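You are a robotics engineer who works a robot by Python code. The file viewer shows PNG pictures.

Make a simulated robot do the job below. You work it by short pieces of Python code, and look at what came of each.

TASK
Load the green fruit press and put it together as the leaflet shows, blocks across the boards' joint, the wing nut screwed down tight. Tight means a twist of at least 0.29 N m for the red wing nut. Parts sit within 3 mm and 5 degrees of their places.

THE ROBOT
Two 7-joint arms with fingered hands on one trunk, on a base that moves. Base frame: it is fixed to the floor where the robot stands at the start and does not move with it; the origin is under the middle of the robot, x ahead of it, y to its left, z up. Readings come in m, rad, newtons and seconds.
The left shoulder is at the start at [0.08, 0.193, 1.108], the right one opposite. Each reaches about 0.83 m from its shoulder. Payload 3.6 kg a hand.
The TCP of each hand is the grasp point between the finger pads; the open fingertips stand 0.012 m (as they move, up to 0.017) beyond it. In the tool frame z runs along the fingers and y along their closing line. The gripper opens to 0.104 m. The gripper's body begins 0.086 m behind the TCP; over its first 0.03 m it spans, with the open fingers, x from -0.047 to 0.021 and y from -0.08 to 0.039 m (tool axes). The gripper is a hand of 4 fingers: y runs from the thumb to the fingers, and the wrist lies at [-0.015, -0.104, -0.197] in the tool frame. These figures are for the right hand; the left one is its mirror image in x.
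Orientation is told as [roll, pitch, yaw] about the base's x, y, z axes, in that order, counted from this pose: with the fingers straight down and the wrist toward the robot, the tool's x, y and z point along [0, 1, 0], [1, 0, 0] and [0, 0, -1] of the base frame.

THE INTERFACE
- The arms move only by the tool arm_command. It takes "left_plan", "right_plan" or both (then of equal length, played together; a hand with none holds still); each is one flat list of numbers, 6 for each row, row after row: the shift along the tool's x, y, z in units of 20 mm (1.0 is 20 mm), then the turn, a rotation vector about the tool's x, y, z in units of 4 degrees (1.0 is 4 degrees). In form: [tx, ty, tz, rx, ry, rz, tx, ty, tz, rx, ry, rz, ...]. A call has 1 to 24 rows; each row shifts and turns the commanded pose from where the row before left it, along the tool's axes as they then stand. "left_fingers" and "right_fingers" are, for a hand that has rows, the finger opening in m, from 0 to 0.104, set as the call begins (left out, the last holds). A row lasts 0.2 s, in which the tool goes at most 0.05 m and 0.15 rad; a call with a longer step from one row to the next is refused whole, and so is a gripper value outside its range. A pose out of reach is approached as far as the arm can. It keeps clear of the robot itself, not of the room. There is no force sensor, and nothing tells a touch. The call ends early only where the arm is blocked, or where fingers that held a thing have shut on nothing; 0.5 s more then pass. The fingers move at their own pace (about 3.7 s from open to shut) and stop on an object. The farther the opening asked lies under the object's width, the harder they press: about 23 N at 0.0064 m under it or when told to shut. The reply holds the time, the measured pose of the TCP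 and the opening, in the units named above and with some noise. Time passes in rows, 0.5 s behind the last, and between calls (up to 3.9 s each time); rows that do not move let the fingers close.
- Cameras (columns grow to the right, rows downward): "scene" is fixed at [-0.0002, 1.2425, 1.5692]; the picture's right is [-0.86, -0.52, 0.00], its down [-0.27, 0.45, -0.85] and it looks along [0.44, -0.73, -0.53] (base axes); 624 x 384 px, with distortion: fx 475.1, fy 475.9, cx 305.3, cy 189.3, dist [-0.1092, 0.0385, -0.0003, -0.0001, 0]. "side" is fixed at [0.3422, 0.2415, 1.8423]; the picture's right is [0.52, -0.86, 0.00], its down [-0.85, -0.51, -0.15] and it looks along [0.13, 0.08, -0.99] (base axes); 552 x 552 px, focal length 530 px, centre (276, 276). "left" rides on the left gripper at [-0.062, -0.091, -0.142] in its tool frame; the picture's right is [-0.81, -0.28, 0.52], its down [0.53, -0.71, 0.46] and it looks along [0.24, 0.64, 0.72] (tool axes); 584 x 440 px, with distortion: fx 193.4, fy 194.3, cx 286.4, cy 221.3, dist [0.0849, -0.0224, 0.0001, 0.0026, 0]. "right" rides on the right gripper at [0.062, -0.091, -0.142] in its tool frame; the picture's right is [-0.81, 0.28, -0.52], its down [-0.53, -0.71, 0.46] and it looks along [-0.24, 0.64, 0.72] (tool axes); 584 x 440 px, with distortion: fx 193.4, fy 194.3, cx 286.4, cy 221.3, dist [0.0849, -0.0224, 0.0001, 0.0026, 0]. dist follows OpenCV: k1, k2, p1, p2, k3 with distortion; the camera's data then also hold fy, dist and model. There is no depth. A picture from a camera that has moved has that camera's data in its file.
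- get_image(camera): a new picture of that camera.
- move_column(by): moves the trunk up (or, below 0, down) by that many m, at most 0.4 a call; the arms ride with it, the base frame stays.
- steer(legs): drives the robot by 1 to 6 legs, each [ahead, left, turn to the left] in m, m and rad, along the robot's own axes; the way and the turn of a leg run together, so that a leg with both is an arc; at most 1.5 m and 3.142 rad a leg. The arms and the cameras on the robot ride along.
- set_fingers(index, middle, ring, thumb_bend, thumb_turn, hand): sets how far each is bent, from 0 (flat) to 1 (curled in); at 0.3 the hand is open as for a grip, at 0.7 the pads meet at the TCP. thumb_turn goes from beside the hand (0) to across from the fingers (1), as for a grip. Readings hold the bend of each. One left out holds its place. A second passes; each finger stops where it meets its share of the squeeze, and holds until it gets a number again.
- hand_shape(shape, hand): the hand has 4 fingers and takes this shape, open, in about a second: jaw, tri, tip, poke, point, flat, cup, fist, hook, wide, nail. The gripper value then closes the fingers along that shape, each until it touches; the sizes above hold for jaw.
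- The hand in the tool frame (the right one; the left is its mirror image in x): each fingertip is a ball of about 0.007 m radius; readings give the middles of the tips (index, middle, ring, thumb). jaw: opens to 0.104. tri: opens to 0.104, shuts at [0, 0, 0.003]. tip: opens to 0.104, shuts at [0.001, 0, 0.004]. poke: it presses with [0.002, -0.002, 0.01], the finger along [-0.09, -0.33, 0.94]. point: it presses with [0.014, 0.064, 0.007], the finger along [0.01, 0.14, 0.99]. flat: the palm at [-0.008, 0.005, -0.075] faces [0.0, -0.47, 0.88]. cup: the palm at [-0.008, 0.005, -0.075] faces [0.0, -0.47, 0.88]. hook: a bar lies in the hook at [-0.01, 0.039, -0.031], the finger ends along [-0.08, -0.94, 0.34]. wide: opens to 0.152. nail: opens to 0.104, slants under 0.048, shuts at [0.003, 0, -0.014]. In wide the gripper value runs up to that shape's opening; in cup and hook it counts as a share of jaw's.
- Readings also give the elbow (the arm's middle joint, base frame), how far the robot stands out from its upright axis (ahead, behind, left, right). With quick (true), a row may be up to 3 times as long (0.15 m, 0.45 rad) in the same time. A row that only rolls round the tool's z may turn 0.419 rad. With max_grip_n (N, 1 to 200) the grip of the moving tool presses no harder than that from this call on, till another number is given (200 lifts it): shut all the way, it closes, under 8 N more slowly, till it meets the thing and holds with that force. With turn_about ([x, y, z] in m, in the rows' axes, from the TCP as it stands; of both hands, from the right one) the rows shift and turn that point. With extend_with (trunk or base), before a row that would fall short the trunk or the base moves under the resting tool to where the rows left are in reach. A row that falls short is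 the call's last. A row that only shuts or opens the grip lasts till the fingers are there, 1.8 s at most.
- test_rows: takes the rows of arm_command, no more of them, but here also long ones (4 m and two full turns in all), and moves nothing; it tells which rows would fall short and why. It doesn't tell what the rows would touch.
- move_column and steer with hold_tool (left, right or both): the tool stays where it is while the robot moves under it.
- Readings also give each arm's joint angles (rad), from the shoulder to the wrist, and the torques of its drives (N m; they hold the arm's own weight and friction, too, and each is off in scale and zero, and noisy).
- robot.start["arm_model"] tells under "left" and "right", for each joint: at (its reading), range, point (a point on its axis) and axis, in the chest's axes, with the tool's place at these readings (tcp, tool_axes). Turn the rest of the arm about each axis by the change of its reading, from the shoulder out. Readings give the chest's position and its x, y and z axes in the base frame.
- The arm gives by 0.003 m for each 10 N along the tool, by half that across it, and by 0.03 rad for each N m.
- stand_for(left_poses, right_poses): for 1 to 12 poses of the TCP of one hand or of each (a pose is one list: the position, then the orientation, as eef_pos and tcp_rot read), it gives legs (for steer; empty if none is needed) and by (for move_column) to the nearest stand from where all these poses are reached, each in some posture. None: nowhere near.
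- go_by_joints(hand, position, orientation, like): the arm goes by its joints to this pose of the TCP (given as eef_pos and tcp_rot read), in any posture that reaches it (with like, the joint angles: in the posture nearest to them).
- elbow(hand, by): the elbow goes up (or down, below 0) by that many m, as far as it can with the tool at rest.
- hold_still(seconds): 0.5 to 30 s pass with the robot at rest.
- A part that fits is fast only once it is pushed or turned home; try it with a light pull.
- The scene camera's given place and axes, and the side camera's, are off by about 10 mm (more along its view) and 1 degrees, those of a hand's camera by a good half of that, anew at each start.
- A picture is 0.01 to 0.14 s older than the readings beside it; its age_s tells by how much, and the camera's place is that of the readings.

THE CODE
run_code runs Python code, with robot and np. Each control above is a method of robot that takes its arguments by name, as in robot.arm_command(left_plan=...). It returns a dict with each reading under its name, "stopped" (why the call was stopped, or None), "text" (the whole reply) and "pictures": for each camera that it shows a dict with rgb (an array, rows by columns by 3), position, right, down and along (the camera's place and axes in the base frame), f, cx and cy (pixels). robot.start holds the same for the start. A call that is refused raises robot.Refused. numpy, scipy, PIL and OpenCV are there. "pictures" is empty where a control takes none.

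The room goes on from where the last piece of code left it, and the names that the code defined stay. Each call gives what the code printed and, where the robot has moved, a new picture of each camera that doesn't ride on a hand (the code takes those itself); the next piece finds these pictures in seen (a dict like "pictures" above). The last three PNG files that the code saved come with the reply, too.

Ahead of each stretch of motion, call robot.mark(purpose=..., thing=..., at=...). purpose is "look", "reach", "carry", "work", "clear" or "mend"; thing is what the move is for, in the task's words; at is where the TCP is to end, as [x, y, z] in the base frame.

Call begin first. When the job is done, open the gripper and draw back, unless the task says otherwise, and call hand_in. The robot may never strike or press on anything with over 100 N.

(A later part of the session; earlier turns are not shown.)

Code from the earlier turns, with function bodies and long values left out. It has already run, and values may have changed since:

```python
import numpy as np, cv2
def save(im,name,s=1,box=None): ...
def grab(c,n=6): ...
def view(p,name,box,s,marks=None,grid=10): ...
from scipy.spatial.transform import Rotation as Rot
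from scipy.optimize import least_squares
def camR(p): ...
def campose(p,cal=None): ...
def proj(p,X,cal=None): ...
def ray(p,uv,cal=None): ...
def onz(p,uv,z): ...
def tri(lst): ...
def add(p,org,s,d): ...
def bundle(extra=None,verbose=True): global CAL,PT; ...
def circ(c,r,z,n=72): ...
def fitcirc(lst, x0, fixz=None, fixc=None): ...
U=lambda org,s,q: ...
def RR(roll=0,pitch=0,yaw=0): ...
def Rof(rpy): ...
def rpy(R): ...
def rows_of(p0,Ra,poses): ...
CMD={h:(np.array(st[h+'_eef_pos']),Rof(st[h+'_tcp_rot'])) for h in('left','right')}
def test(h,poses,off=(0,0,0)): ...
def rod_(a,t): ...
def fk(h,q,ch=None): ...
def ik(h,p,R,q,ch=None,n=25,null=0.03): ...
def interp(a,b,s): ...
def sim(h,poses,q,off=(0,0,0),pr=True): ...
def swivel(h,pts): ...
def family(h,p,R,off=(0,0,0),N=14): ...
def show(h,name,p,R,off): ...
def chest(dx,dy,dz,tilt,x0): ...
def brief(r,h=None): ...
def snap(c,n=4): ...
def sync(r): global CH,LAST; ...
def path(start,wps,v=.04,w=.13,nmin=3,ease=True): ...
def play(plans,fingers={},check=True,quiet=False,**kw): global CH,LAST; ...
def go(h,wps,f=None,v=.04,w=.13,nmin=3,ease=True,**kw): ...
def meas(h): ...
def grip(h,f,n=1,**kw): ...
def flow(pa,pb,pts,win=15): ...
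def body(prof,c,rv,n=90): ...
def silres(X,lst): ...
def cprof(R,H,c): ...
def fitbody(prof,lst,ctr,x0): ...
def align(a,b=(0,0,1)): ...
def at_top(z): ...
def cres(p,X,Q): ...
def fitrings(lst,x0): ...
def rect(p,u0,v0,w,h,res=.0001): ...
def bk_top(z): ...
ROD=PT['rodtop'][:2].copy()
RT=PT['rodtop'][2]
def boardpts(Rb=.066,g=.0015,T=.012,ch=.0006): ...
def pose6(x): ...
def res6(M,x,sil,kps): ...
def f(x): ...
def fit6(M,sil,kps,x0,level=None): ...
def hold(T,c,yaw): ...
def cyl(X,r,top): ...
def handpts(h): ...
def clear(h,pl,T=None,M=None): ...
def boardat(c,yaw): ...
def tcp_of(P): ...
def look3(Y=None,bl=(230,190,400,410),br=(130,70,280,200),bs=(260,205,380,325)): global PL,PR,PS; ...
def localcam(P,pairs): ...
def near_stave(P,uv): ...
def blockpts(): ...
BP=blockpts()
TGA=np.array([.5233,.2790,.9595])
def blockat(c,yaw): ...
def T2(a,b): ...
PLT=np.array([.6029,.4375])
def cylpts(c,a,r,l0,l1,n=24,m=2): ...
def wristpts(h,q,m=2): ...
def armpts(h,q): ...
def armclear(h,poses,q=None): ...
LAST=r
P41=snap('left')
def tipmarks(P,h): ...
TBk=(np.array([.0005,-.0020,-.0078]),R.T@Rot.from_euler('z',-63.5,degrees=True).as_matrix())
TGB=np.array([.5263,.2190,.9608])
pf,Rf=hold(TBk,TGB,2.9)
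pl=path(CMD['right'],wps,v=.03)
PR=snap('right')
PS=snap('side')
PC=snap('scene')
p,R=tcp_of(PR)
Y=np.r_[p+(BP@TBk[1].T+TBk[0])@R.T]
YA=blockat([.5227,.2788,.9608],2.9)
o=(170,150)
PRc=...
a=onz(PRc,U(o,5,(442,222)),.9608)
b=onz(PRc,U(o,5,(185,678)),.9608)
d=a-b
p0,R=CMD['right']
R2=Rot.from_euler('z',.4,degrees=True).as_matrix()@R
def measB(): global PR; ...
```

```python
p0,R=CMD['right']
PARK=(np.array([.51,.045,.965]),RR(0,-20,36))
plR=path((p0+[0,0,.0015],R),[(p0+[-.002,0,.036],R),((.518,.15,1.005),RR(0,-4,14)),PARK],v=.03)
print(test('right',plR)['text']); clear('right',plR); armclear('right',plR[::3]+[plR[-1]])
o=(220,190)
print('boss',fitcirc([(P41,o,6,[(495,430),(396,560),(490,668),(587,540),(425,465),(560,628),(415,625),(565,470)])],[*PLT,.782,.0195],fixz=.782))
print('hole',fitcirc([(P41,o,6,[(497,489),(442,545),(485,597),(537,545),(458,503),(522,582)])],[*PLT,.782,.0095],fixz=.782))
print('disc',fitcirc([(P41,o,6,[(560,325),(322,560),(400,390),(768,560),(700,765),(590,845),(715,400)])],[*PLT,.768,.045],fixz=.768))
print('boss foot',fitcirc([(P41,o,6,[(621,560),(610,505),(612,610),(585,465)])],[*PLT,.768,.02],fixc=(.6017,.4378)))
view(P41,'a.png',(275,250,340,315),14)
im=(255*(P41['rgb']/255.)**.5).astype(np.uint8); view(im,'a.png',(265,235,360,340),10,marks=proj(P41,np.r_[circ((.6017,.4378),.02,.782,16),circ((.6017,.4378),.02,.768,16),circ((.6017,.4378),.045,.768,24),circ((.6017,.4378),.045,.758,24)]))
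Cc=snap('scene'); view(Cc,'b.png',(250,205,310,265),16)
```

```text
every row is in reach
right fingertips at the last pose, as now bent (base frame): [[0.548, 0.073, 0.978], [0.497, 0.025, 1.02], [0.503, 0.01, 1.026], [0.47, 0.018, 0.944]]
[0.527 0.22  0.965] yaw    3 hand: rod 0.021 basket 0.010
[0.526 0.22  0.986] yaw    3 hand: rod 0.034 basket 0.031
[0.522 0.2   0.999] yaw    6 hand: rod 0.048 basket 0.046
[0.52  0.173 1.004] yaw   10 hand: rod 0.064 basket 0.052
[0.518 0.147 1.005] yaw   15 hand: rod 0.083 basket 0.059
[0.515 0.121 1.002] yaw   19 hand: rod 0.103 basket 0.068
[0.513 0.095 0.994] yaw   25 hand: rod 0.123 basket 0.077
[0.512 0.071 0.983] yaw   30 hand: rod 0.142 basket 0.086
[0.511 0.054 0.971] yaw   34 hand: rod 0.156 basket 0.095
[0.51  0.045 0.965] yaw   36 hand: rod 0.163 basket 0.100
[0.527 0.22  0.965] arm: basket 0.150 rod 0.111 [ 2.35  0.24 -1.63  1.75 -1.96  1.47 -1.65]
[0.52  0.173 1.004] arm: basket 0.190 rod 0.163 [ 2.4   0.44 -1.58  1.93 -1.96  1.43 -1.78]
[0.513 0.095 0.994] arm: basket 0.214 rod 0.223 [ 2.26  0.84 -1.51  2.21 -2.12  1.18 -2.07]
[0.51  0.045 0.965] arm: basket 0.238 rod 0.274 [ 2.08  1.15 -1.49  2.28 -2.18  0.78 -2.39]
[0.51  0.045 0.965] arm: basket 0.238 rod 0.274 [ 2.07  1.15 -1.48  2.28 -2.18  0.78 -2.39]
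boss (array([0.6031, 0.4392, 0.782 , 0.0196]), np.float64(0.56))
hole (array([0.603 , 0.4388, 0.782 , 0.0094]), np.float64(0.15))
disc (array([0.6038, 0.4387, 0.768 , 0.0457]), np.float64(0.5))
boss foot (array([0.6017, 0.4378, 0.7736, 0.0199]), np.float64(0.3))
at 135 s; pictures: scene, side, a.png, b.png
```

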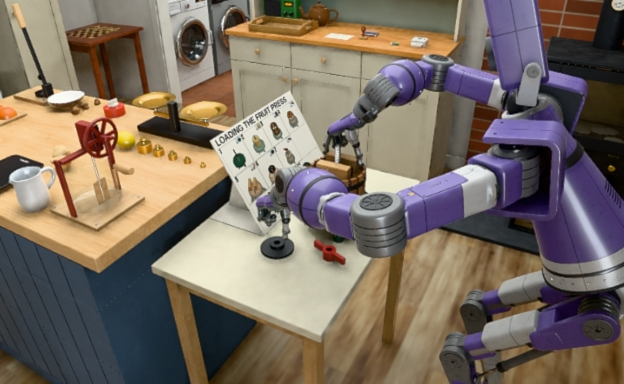

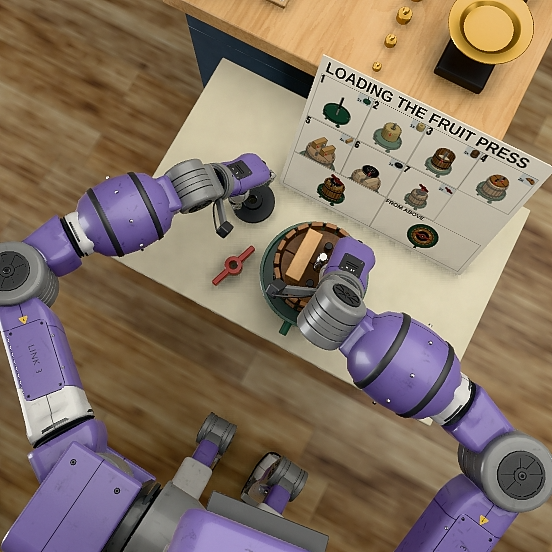

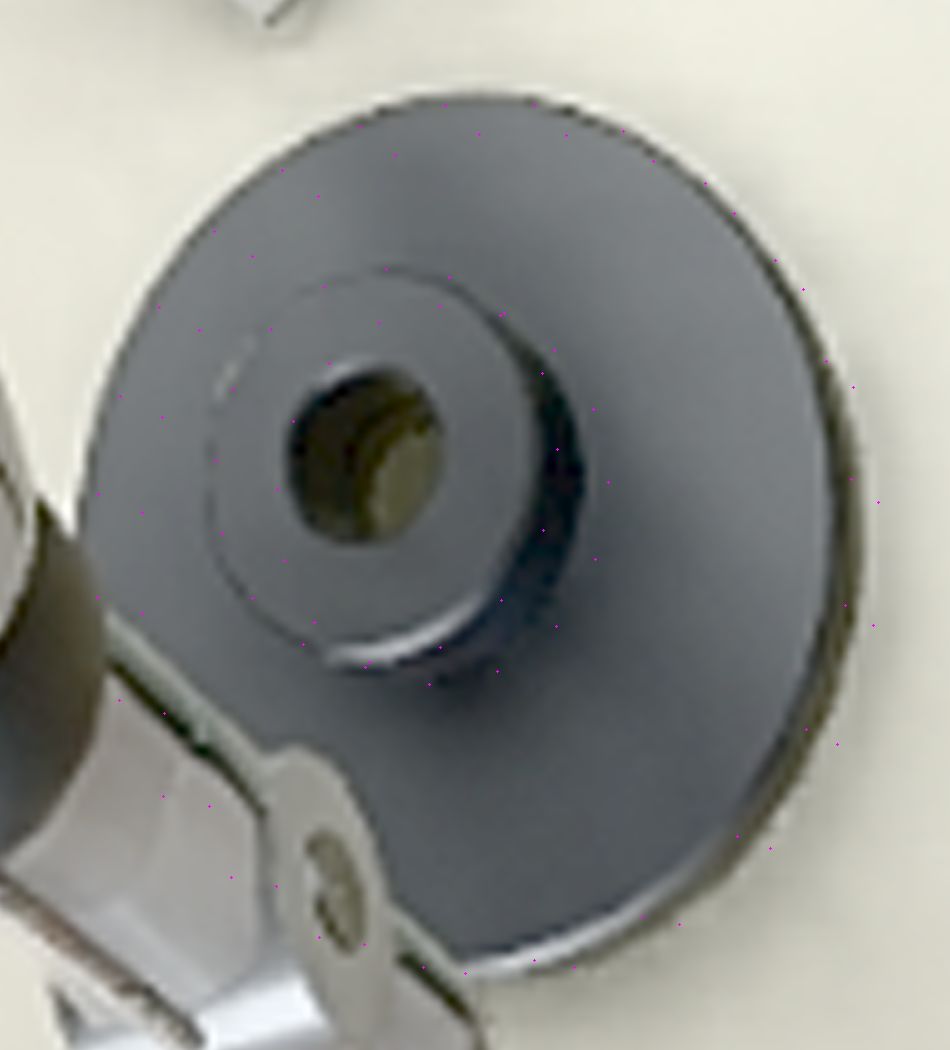

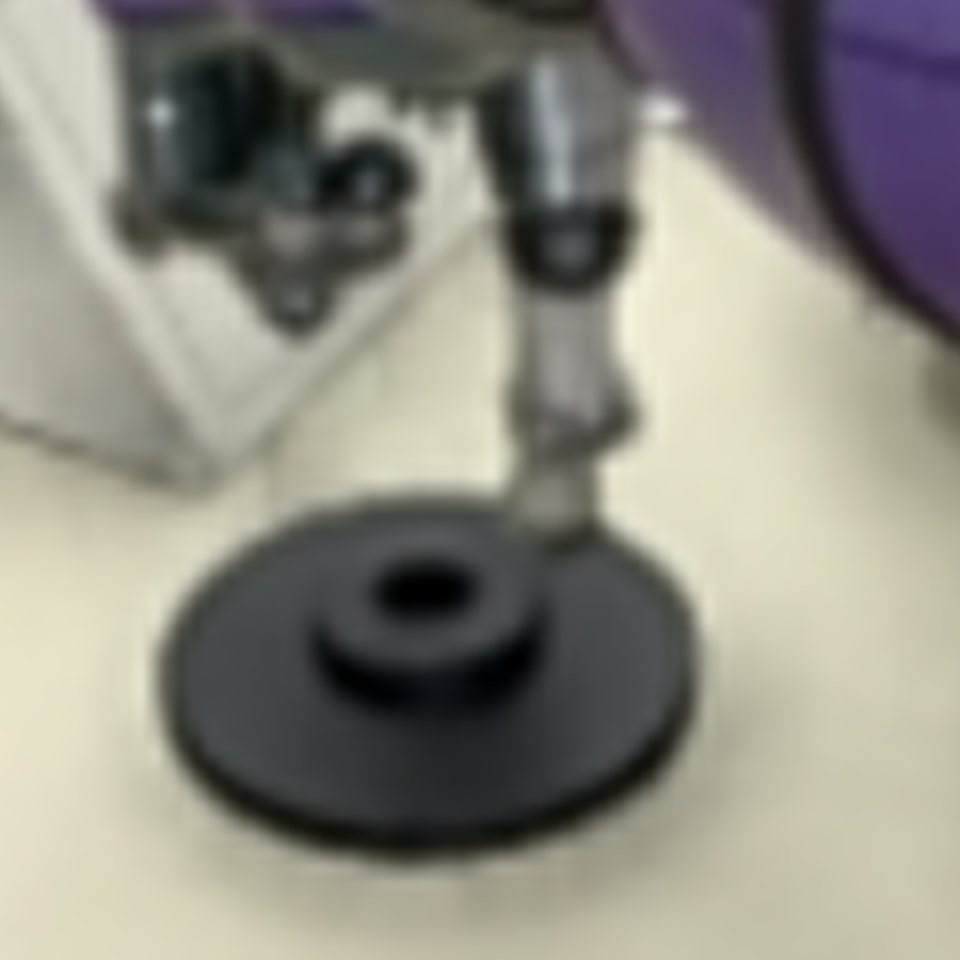

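```python
def cres2(P,org,s,pts,c,r,z):
    C=proj(P,circ(c,r,z,720)); out=[]
    for q in pts:
        q=U(org,s,q); i=np.argmin(((C-q)**2).sum(1)); t=C[(i+1)%720]-C[i-1]; t/=np.linalg.norm(t); out.append(t[0]*(q-C[i])[1]-t[1]*(q-C[i])[0])
    return out
o=(265,235); oc=(250,205)
def f(x,z0=.758):
    c=x[:2]; t,H,Rd,Rb,Rh=x[2:7]; cs=c+x[7:9]
    return np.r_[cres2(P41,o,10,[(470,92),(80,520),(155,305),(290,160),(828,500),(790,735),(650,905),(500,960),(680,168)],c,Rd,z0+t),
      cres2(P41,o,10,[(864,500),(850,640),(810,765),(700,900),(560,970)],c,Rd,z0),
      cres2(P41,o,10,[(390,267),(207,470),(250,600),(380,660),(480,605),(534,450),(470,295),(260,335)],c,Rb,z0+H),
      cres2(P41,o,10,[(587,480),(565,385),(560,595),(450,680)],c,Rb,z0+t),
      cres2(P41,o,10,[(375,365),(285,460),(355,547),(445,450)],c,Rh,z0+H),
      cres2(P41,o,10,[(372,500),(390,455),(425,430)],c,Rh,z0),
      cres2(Cc,oc,16,[(430,494),(158,665),(700,665),(425,828)],cs,Rd,z0+t),cres2(Cc,oc,16,[(425,858),(280,826),(580,822)],cs,Rd,z0),
      cres2(Cc,oc,16,[(430,663),(308,600),(550,600)],cs,Rb,z0+H),cres2(Cc,oc,16,[(430,724)],cs,Rb,z0+t),cres2(Cc,oc,16,[(428,558),(428,626),(372,592),(482,592)],cs,Rh,z0+H)]
s=least_squares(f,[*PLT,.008,.02,.045,.02,.0095,0.001,0.001],x_scale=.01,diff_step=1e-3); print(s.x,s.fun.round(1))
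```

```text
[ 0.6039  0.4393  0.0081  0.0218  0.0458  0.02    0.0095  0.0004 -0.0033] [ 0.8  0.2 -0.7 -0.5 -1.1  0.1  0.2 -0.6  0.2  0.4 -0.1  0.4  0.5  0.4  0.5 -0.1 -0.5  0.2  0.1 -0.6  0.4 -0.1 -0.3  0.1 -0.   0.2  0.1  0.3 -0.2 -0.1  0.5
  0.1 -0.5 -0.5  0.2 -0.1  0.2 -0.3 -0.8 -0.5  0.2  0.1  0.4 -0.1 -0.4  0.3  0.  -0.1]
at 135 s; pictures: none, as the robot has not moved
```

```python
robot.mark(purpose='clear',thing='second block',at=[float(v) for v in PARK[0]])
p0,R=CMD['right']
r=play({'right':[(p0+[0,0,.0005*k],R) for k in (1,2,3)]},{'right':.098},check=False)
plR=path(CMD['right'],[(p0+[-.002,0,.036],R),((.518,.15,1.005),RR(0,-4,14)),PARK],v=.03)
r=play({'right':plR})
S44=snap('side'); view(S44,'b.png',(260,205,380,325),9,marks=proj(S44,np.r_[blockat(TGA+[0,0,.001],2.9)[:4],blockat(TGB,2.9)[:4],[[*ROD,RT]]]))
robot.mark(purpose='reach',thing='black plate',at=[.6028,.4388,.7785])
r=go('left',[((.6025,.4402,.779),RR(0,0,-20))],v=.02)
P44=snap('left'); R44=snap('right')
view(P44,'a.png',(215,190,365,340),7,marks=np.r_[tipmarks(P44,'left'),proj(P44,circ((.6039,.4393),.02,.780,12))])
view(R44,'c.png',(100,30,300,200),6)
```

```text
t 137.0 stopped None
right [0.5265 0.2186 0.9561] [-0.17  2.98  3.09] w 0.0965 tip [0.34, 0.96, 0.98, 0.31, 0.97]
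  tips [[0.0002, 0.0532, 0.0037], [-0.0091, -0.0036, -0.0515], [-0.0251, -0.0058, -0.0598], [-0.0004, -0.0581, 0.0016]]
  q [2.213, 0.234, -1.504, 1.744, -2.068, 1.571, -1.7] tau [17.19, 0.7, 7.2, -0.58, -0.63, -0.17, -0.01] elbow [0.3896, -0.0829, 1.1341]
  err mm [-0.9 -1.4  1.7] deg [-0.28 -0.07  0.19]
t 139.4 stopped None
right [0.5104 0.0446 0.9644] [ -0.29 -20.11  36.04] w 0.0957 tip [0.34, 0.93, 0.95, 0.33, 0.97]
  tips [[-0.0003, 0.0511, 0.0051], [-0.0093, -0.0047, -0.0478], [-0.0256, -0.0076, -0.0548], [-0.0004, -0.0568, 0.0017]]
  q [2.011, 1.14, -1.408, 2.274, -2.173, 0.803, -2.416] tau [11.28, 0.58, 6.23, 0.11, -0.29, -0.76, 0.03] elbow [0.2352, -0.3119, 1.0944]
  err mm [ 0.4 -0.4 -0.6] deg [-0.15 -0.25 -0.06]
t 140.5 stopped None
left [0.6014 0.436  0.7808] [ -0.29   0.06 -20.  ] w 0.0586 tip [0.47, 0.93, 0.95, 0.47, 1.0]
  tips [[0.0001, 0.0362, 0.0038], [0.0088, -0.0039, -0.0466], [0.0251, -0.007, -0.0559], [0.0, -0.0374, 0.0034]]
  q [1.85, 1.051, -1.59, 1.552, 1.271, -0.672, 0.269] tau [11.1, 3.04, 6.82, 0.17, -0.11, 0.16, 0.2] elbow [0.257, 0.6026, 1.0545]
  err mm [-1.1 -4.2  1.8] deg [-0.25  0.15  0.  ]
at 141 s; pictures: scene, side, b.png, a.png, c.png
```

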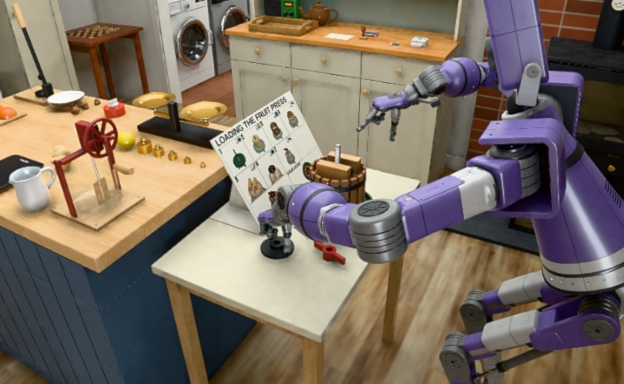

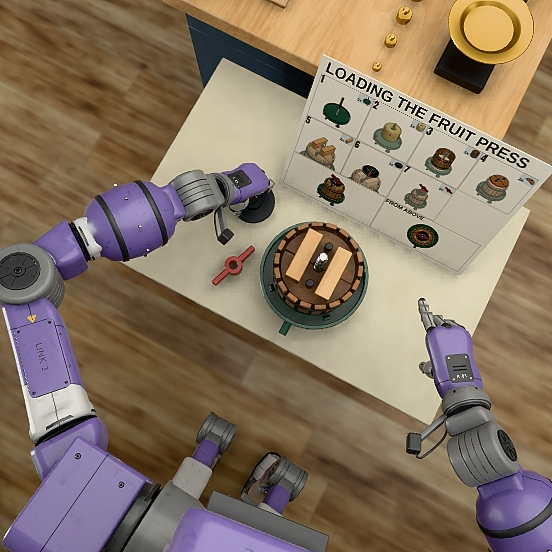

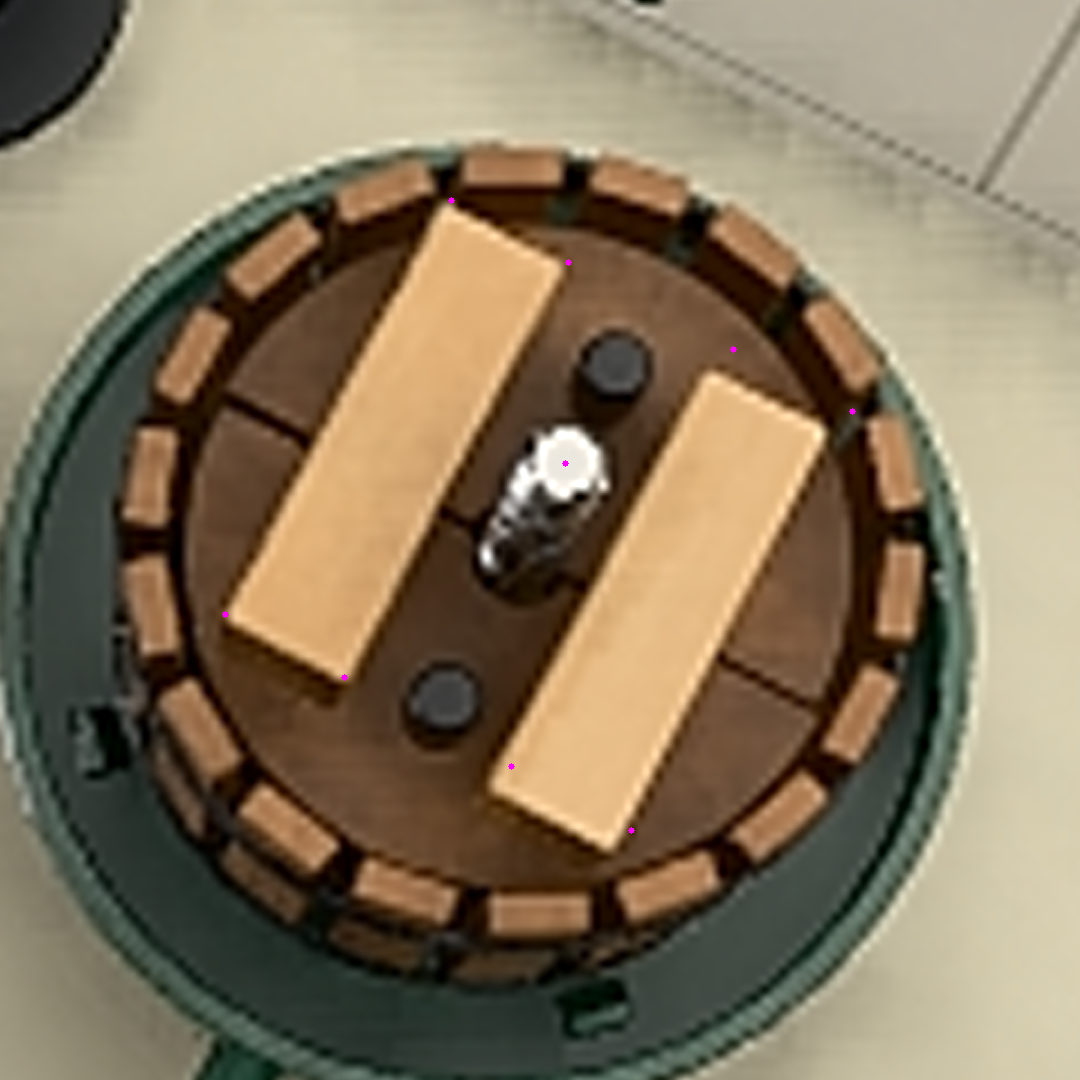

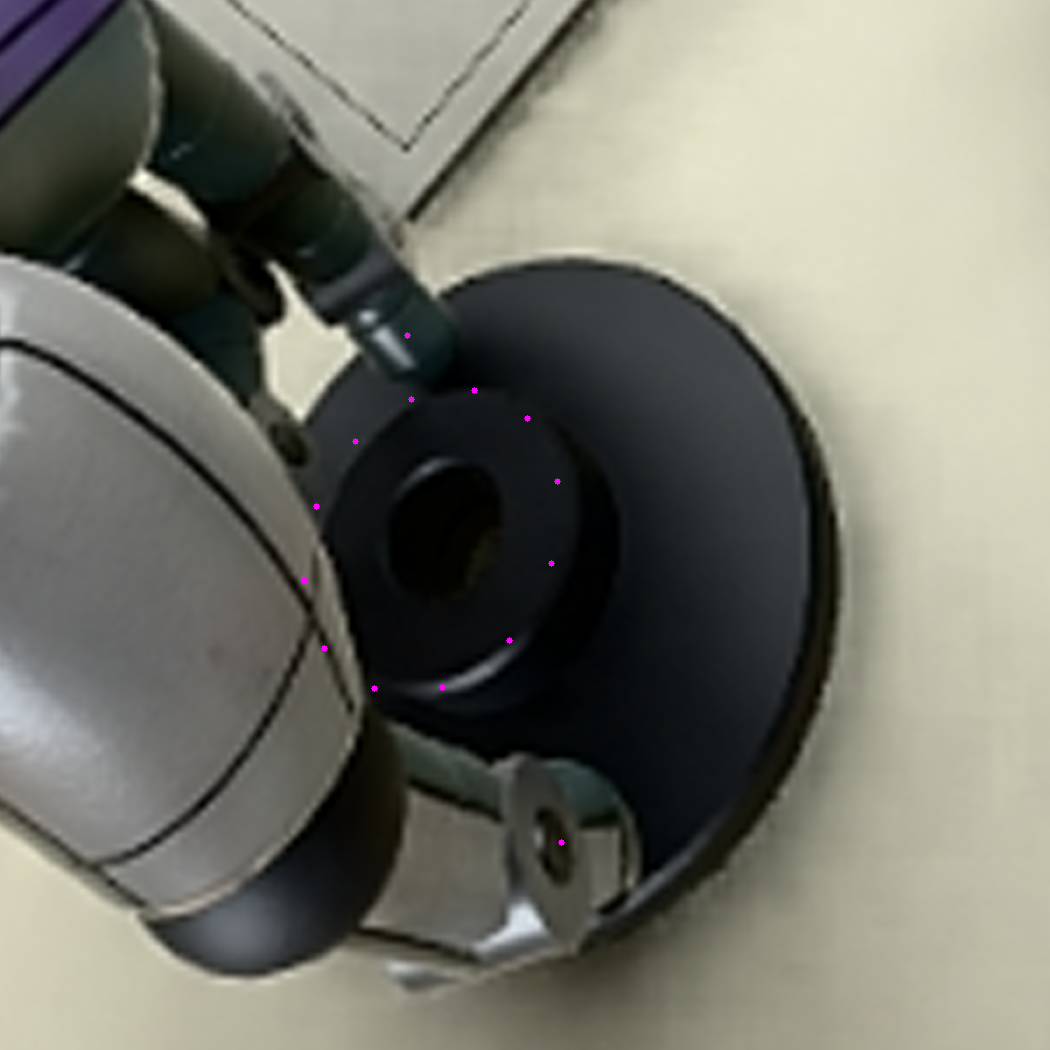

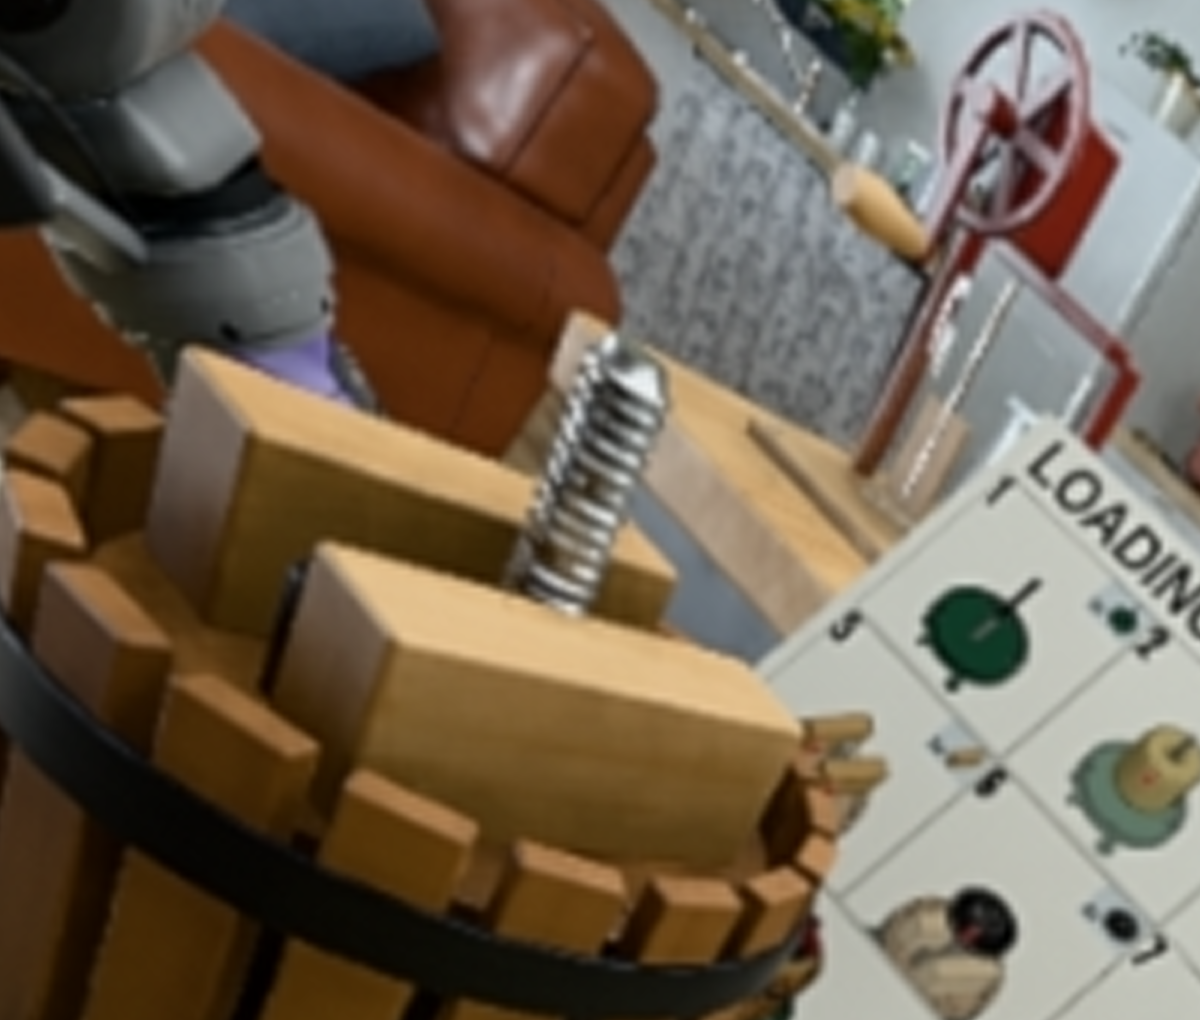

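```python
def blockfit(S,guess,yaw=2.9,z=.9608):
    # fit the top face's edges by brightness gradient
    im=S['rgb'].astype(np.float32); g=im[...,0]+im[...,1]
    from scipy.ndimage import map_coordinates
    c=np.array(guess[:2],float); a=np.radians(yaw)
    for it in range(3):
        e1=np.array([np.cos(a),np.sin(a)]); e2=np.array([-e1[1],e1[0]]); res={}
        for nm,n,t,hw,hl in [('f',e1,e2,.045,.008),('n',-e1,e2,.045,.008),('l',e2,e1,.0125,.038),('r',-e2,e1,.0125,.038)]:
            ds=[];ts=np.linspace(-hl,hl,15); ss=np.linspace(-.005,.005,41)
            for tt in ts:
                X=np.c_[c+t*tt+np.outer(hw+ss,n),np.full(41,z)]; uv=proj(S,X)
                v=map_coordinates(g,[uv[:,1],uv[:,0]],order=3); d=np.maximum(-np.gradient(v),0)**3; ds.append((d*ss).sum()/d.sum())
            res[nm]=np.polyfit(ts,ds,1)
        c=c+e1*(res['f'][1]-res['n'][1])/2+e2*(res['l'][1]-res['r'][1])/2; a+=(res['l'][0]-res['r'][0])/2
    d=c-ROD; a0=np.radians(2.8)
    print('centre',c.round(4),'yaw %.1f'%np.degrees(a),'L %.4f W %.4f'%(.09+res['f'][1]+res['n'][1],.025+res['l'][1]+res['r'][1]),'press frame mm',(1000*np.array([d@[np.cos(a0),np.sin(a0)],d@[-np.sin(a0),np.cos(a0)]])).round(1))
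    return c,np.degrees(a)
cA_,yA_=blockfit(S44,TGA); cB_,yB_=blockfit(S44,TGB+[-.005,.001,0])
o=(100,30)
for q,s_ in [((322,540),(488,788)),((393,640),(609,852)),((803,733),(828,432)),((190,345),(226,620)),((252,434),(345,683))]:
    print(tri([(R44,U(o,6,q)),(S44,U((260,205),9,s_))]))
```

```text
centre [0.5224 0.2791] yaw 3.7 L 0.0901 W 0.0256 press frame mm [-0.9 30.2]
centre [0.5208 0.2207] yaw 3.3 L 0.0901 W 0.0258 press frame mm [ -5.4 -28.1]
[0.4752 0.2306 0.9629]
[0.4763 0.2057 0.9622]
[0.5655 0.2107 0.9622]
[0.4768 0.2882 0.9631]
[0.478  0.2634 0.962 ]
at 141 s; pictures: none, as the robot has not moved
```

```python
robot.mark(purpose='mend',thing='second block',at=[.5263,.2190,.957])
Rm=RR(0,0,3.3); pm=np.array([.5208,.2207,.957])
r=go('right',[((.517,.15,1.005),RR(0,-4,14)),(pm+[0,-.001,.036],Rm),(pm,Rm)],f=.104,v=.03)
PR=snap('right'); view(PR,'a.png',(165,140,365,360),5,marks=np.r_[proj(PR,np.r_[blockat([*cB_,.9615],yB_),YA,[[*ROD,RT]]]),tipmarks(PR,'right')])
```

```text
t 142.9 stopped None
right [0.5212 0.2212 0.9567] [-0.11  0.    3.44] w 0.0984 tip [0.3, 0.93, 0.95, 0.33, 0.97]
  tips [[-0.0003, 0.0578, 0.0018], [-0.0093, -0.0047, -0.0478], [-0.0256, -0.0076, -0.0548], [0.0008, -0.0603, 0.0006]]
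  q [2.208, 0.241, -1.501, 1.808, -2.122, 1.59, -1.662] tau [16.12, 0.09, 6.91, -0.08, -0.76, -0.21, 0.04] elbow [0.3889, -0.085, 1.1318]
  err mm [ 0.4  0.5 -0.3] deg [-0.11 -0.01  0.14]
at 143 s; pictures: scene, side, a.png
```

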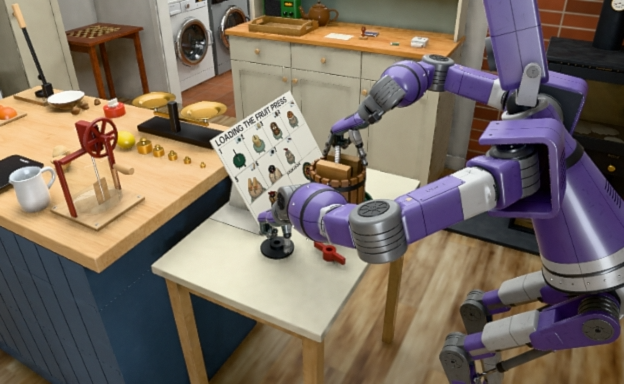

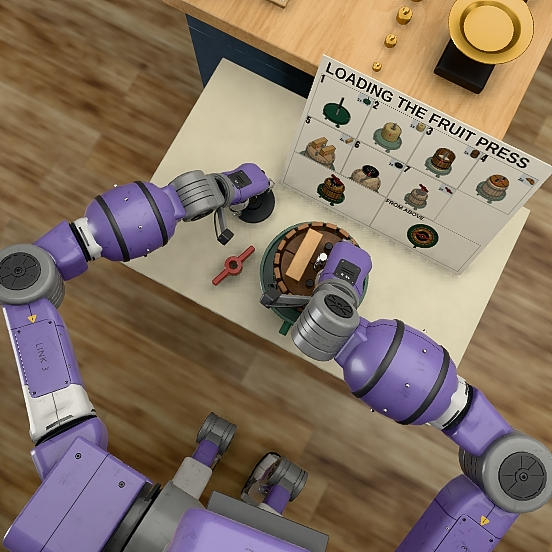

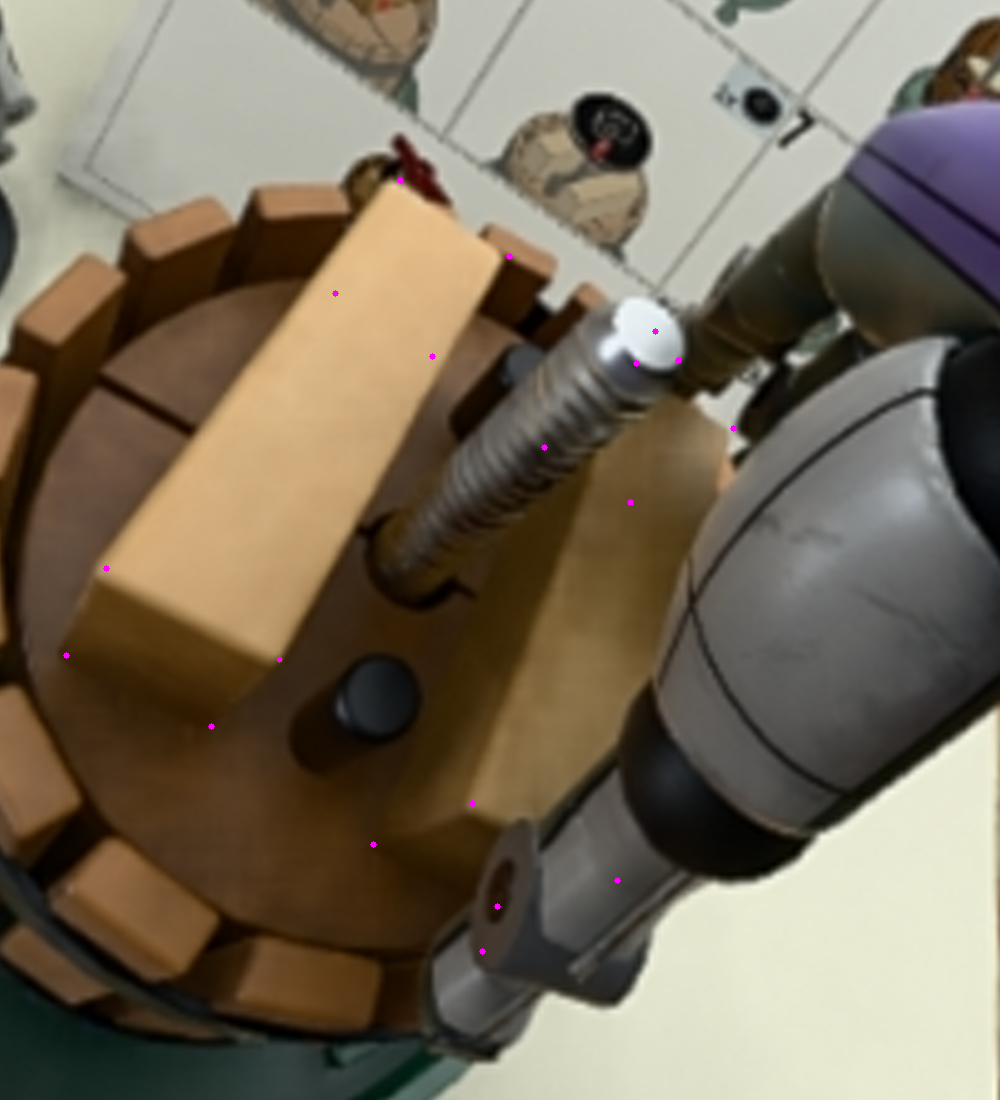

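```python
Ra=PR
r=grip('right',0.0,max_grip_n=10)
p0=CMD['right'][0]; d=np.array([.0055,-.0017,0])
r=play({'right':[(p0+[0,0,.0025]+.15*d,Rm),(p0+[0,0,.0025]+d,Rm),(p0+d+[0,0,-.0003],Rm)]},check=False)
PR=snap('right'); YA=blockat([*cA_,.9615],yA_)
view(PR,'a.png',(165,140,365,360),5,marks=np.r_[proj(PR,np.r_[blockat([.5263,.219,.9615],2.9),YA,[[*ROD,RT]]])])
im=(255*(PR['rgb']/255.)**.6).astype(np.uint8); view(im,'b.png',(165,140,365,360),5)
im=(255*(Ra['rgb']/255.)**.6).astype(np.uint8); view(im,'c.png',(165,140,365,360),5)
```

```text
t 144.2 stopped None
right [0.5212 0.2213 0.957 ] [-0.11  0.06  3.61] w 0.0902 tip [0.35, 0.97, 0.99, 0.36, 0.98]
  tips [[-0.0001, 0.0514, 0.0054], [-0.0081, -0.0039, -0.0532], [-0.0252, -0.0073, -0.061], [0.0003, -0.0515, 0.0032]]
  q [2.208, 0.243, -1.499, 1.808, -2.122, 1.59, -1.663] tau [15.71, -0.15, 7.11, -0.58, -0.65, -0.1, -0.09] elbow [0.3889, -0.085, 1.1318]
  err mm [0.4 0.6 0. ] deg [-0.12  0.05  0.31]
t 145.9 stopped None
right [0.5274 0.2196 0.9584] [0.   0.06 3.61] w 0.0897 tip [0.35, 1.0, 1.0, 0.36, 0.98]
  tips [[0.0005, 0.0504, 0.0042], [-0.0088, -0.0029, -0.0582], [-0.0247, -0.0041, -0.0659], [0.0003, -0.0515, 0.0032]]
  q [2.206, 0.246, -1.501, 1.792, -2.124, 1.578, -1.679] tau [15.06, 0.14, 6.16, -0.21, -0.2, -0.11, -0.05] elbow [0.3889, -0.0872, 1.1319]
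  err mm [1.1 0.6 1.7] deg [-0.    0.06  0.31]
at 146 s; pictures: scene, side, a.png, b.png, c.png
```

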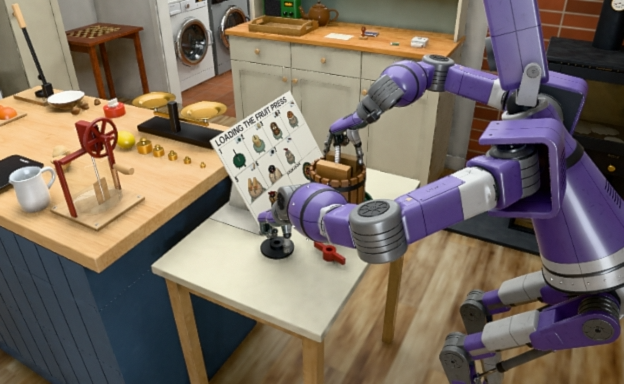

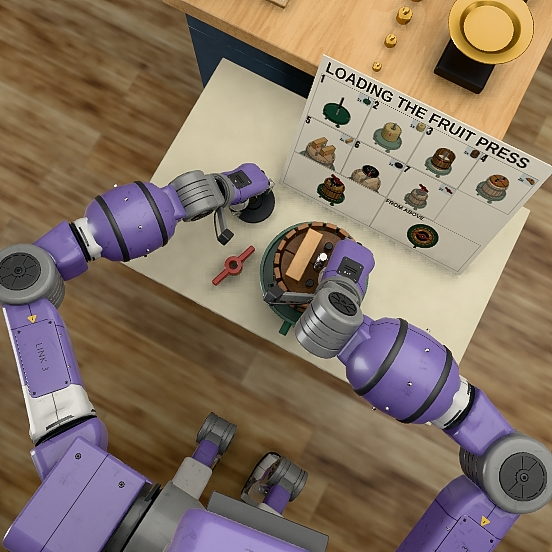

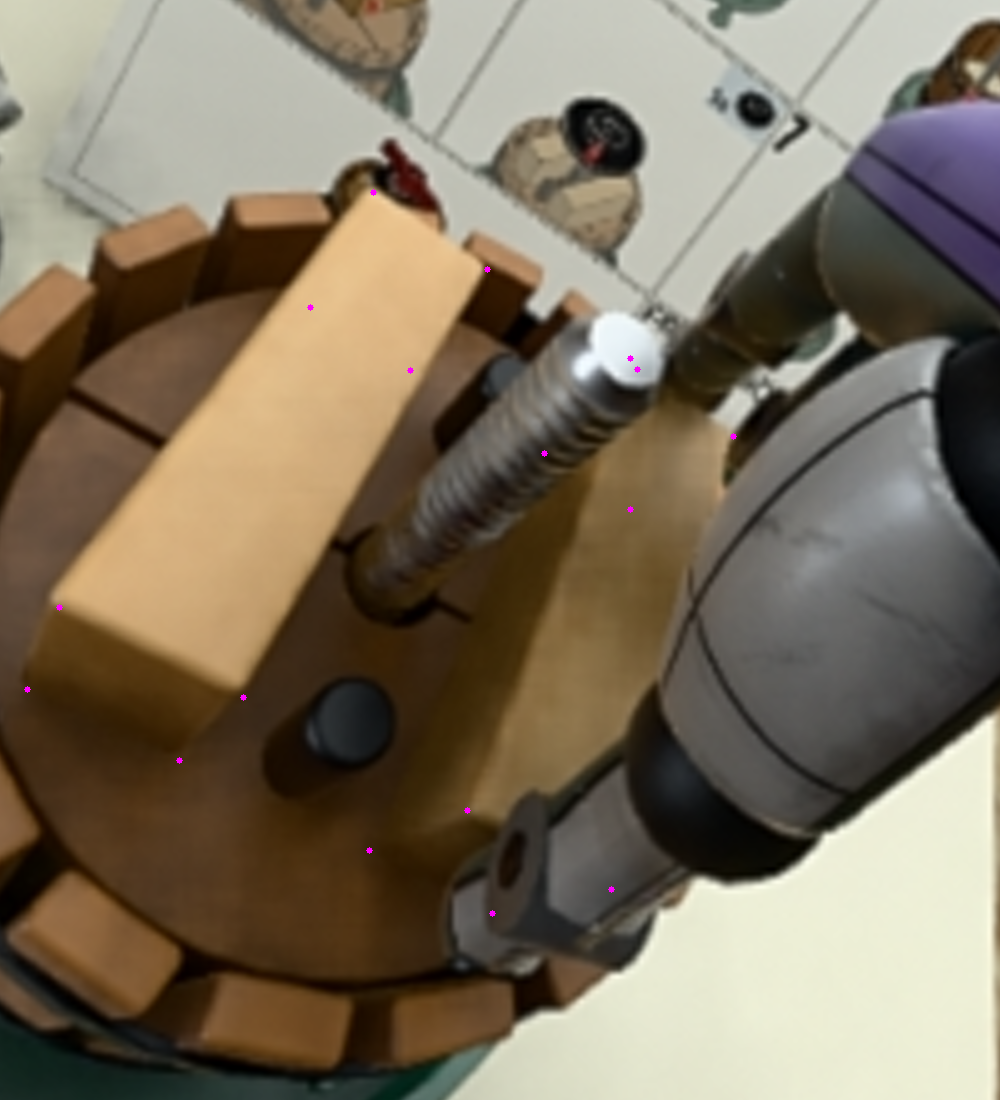

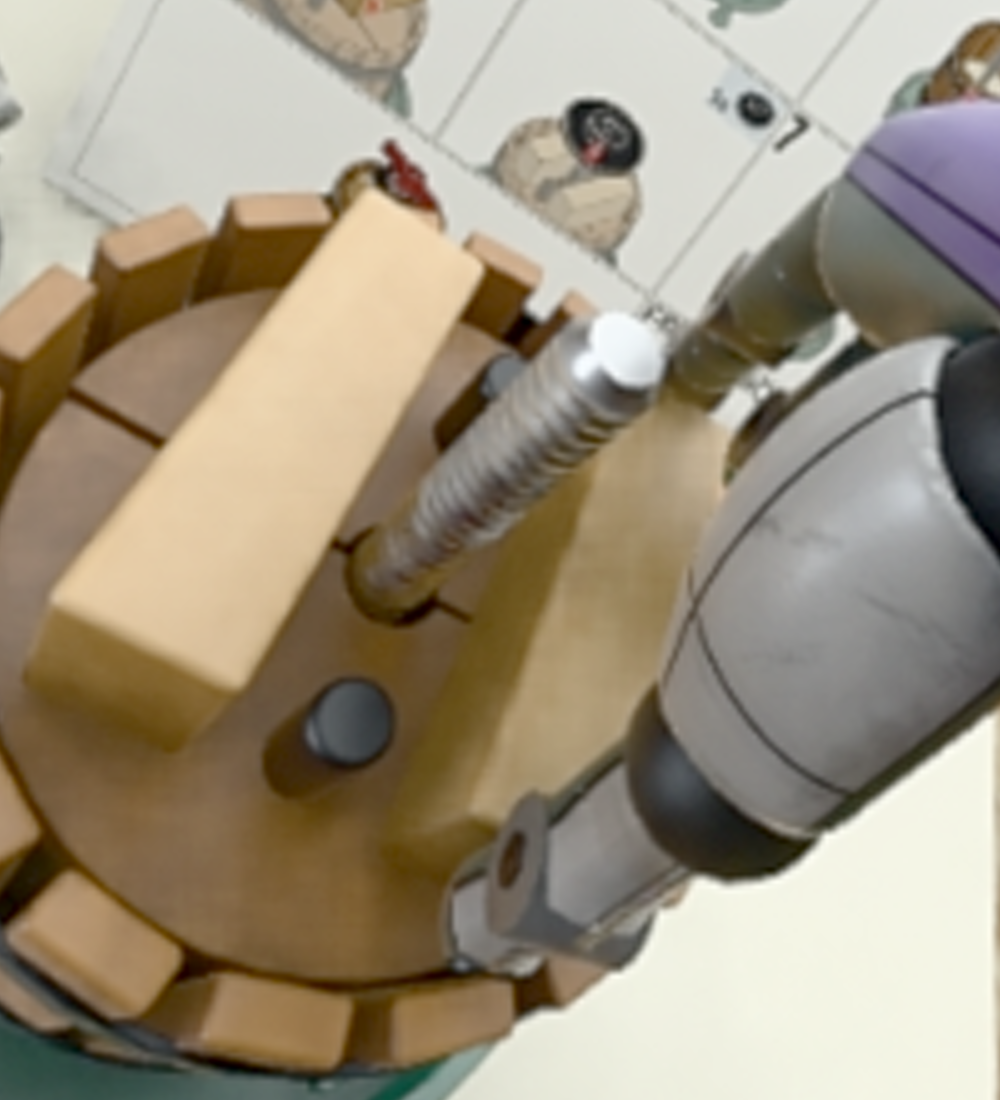

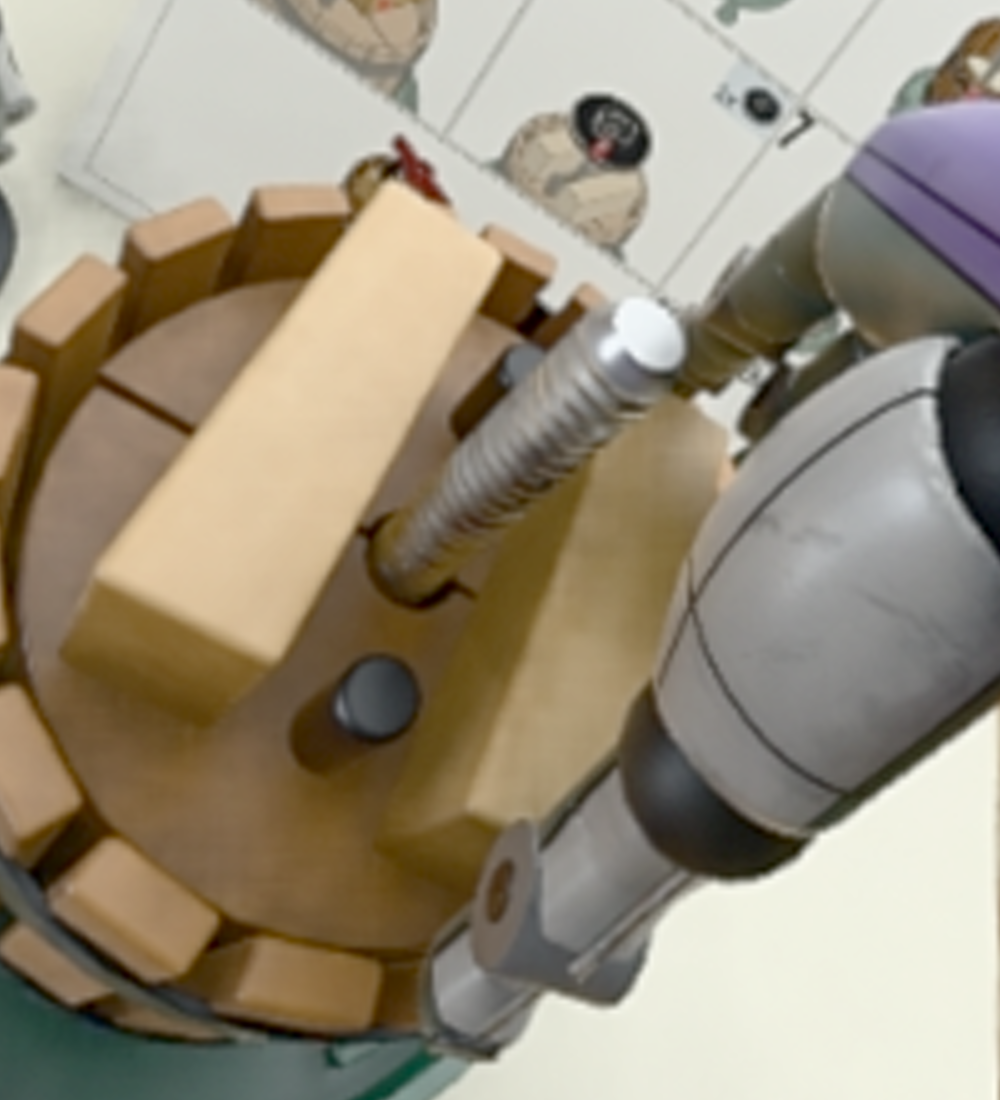

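```python
o=(165,140)
for P_,As,Bs in [(Ra,[(393,179),(503,258),(274,668),(96,578),(647,334)],[(467,811),(727,432),(476,597)]),(PR,[(372,187),(486,267),(238,692),(52,601),(627,350)],[(470,815),(731,434),(471,621)])]:
    Q=localcam(P_,[(X,U(o,5,q)) for X,q in zip(list(YA[:4])+[np.array([*ROD,RT])],As)])
    a=onz(Q,U(o,5,Bs[0]),.9615); b=onz(Q,U(o,5,Bs[1]),.9615); print(a,b,(a+b)/2,onz(Q,U(o,5,Bs[2]),.9215))
```

```text
cam shift [ 0.0012 -0.0004  0.0004] [-0.4  0.1 -0.2 -0.5 -0.1 -0.2  0.2 -0.1  0.4  0.6  0.4 -0.1  0.1]
[0.4752 0.2304 0.9615] [0.566  0.2114 0.9615] [0.5206 0.2209 0.9615] [0.5249 0.2336 0.9215]
cam shift [-0.0001 -0.0009 -0.0006] [-0.3  0.  -0.3 -0.5  0.1  0.1  0.2 -0.   0.1  0.3 -0.  -0.3 -0.2]
[0.4801 0.2278 0.9615] [0.5713 0.2088 0.9615] [0.5257 0.2183 0.9615] [0.525  0.2305 0.9215]
at 146 s; pictures: none, as the robot has not moved
```

```python
robot.mark(purpose='clear',thing='second block',at=[float(v) for v in PARK[0]])
r=grip('right',.104,n=2)
tp=np.array(r['right_fingertips'])
if tp[0,1]>.0555 and tp[3,1]<-.0555:
    p0=CMD['right'][0]
    r=go('right',[(p0+[0,0,.012],Rm),(p0+[0,0,.036],Rm),((.518,.15,1.005),RR(0,-4,14)),PARK],v=.03)
    S45=snap('side'); view(S45,'b.png',(260,205,380,325),9,marks=proj(S45,np.r_[blockat(TGA+[0,0,.001],2.9)[:4],blockat(TGB,2.9)[:4],[[*ROD,RT]]]))
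    cA_,yA_=blockfit(S45,TGA); cB_,yB_=blockfit(S45,TGB)
P45=snap('left'); im=(255*(P45['rgb']/255.)**.5).astype(np.uint8)
view(im,'a.png',(215,190,365,340),7,marks=np.r_[tipmarks(P45,'left'),proj(P45,circ((.6039,.4393),.02,.780,12))]); print(tcp_of(P45)[0],tcp_of(P44)[0]); brief(LAST,'left')
```

```text
t 147.6 stopped None
right [0.5257 0.2191 0.9563] [-0.11  0.06  3.61] w 0.102 tip [0.3, 0.93, 0.95, 0.32, 0.97]
  tips [[0.0012, 0.0579, 0.0024], [-0.0092, -0.004, -0.0474], [-0.0256, -0.007, -0.0565], [0.0005, -0.0594, 0.0018]]
  q [2.204, 0.246, -1.503, 1.794, -2.128, 1.576, -1.677] tau [16.62, 0.16, 6.76, -0.47, -0.71, -0.13, -0.04] elbow [0.3892, -0.0876, 1.1331]
  err mm [-0.6  0.1 -0.4] deg [-0.12  0.05  0.31]
t 150.1 stopped None
right [0.5108 0.0451 0.9653] [ -0.46 -19.88  36.15] w 0.102 tip [0.3, 0.93, 0.95, 0.32, 0.97]
  tips [[0.0003, 0.0583, 0.002], [-0.0092, -0.004, -0.0474], [-0.0256, -0.007, -0.0565], [0.0005, -0.0594, 0.0018]]
  q [1.998, 1.136, -1.391, 2.276, -2.171, 0.815, -2.419] tau [11.74, 0.36, 6.55, -0.05, -0.32, -0.66, 0.04] elbow [0.2367, -0.3099, 1.092]
  err mm [0.8 0.1 0.3] deg [-0.42 -0.16 -0.  ]
centre [0.5224 0.2791] yaw 3.7 L 0.0901 W 0.0256 press frame mm [-0.9 30.2]
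centre [0.5258 0.2182] yaw 3.5 L 0.0902 W 0.0258 press frame mm [ -0.4 -30.9]
[0.599  0.437  0.7799] [0.5993 0.4366 0.78  ]
t 150.1 stopped None
left [0.6005 0.4375 0.7801] [ -0.34  -0.06 -19.94] w 0.0598 tip [0.47, 0.93, 0.95, 0.46, 1.0]
  tips [[0.0, 0.0359, 0.0033], [0.0088, -0.0039, -0.0466], [0.0251, -0.007, -0.0559], [0.0006, -0.0369, 0.0021]]
  q [1.85, 1.052, -1.59, 1.555, 1.269, -0.672, 0.271] tau [11.76, 3.02, 6.57, 0.4, -0.11, 0.07, 0.21] elbow [0.2541, 0.6, 1.0568]
at 150 s; pictures: scene, side, b.png, a.png
```

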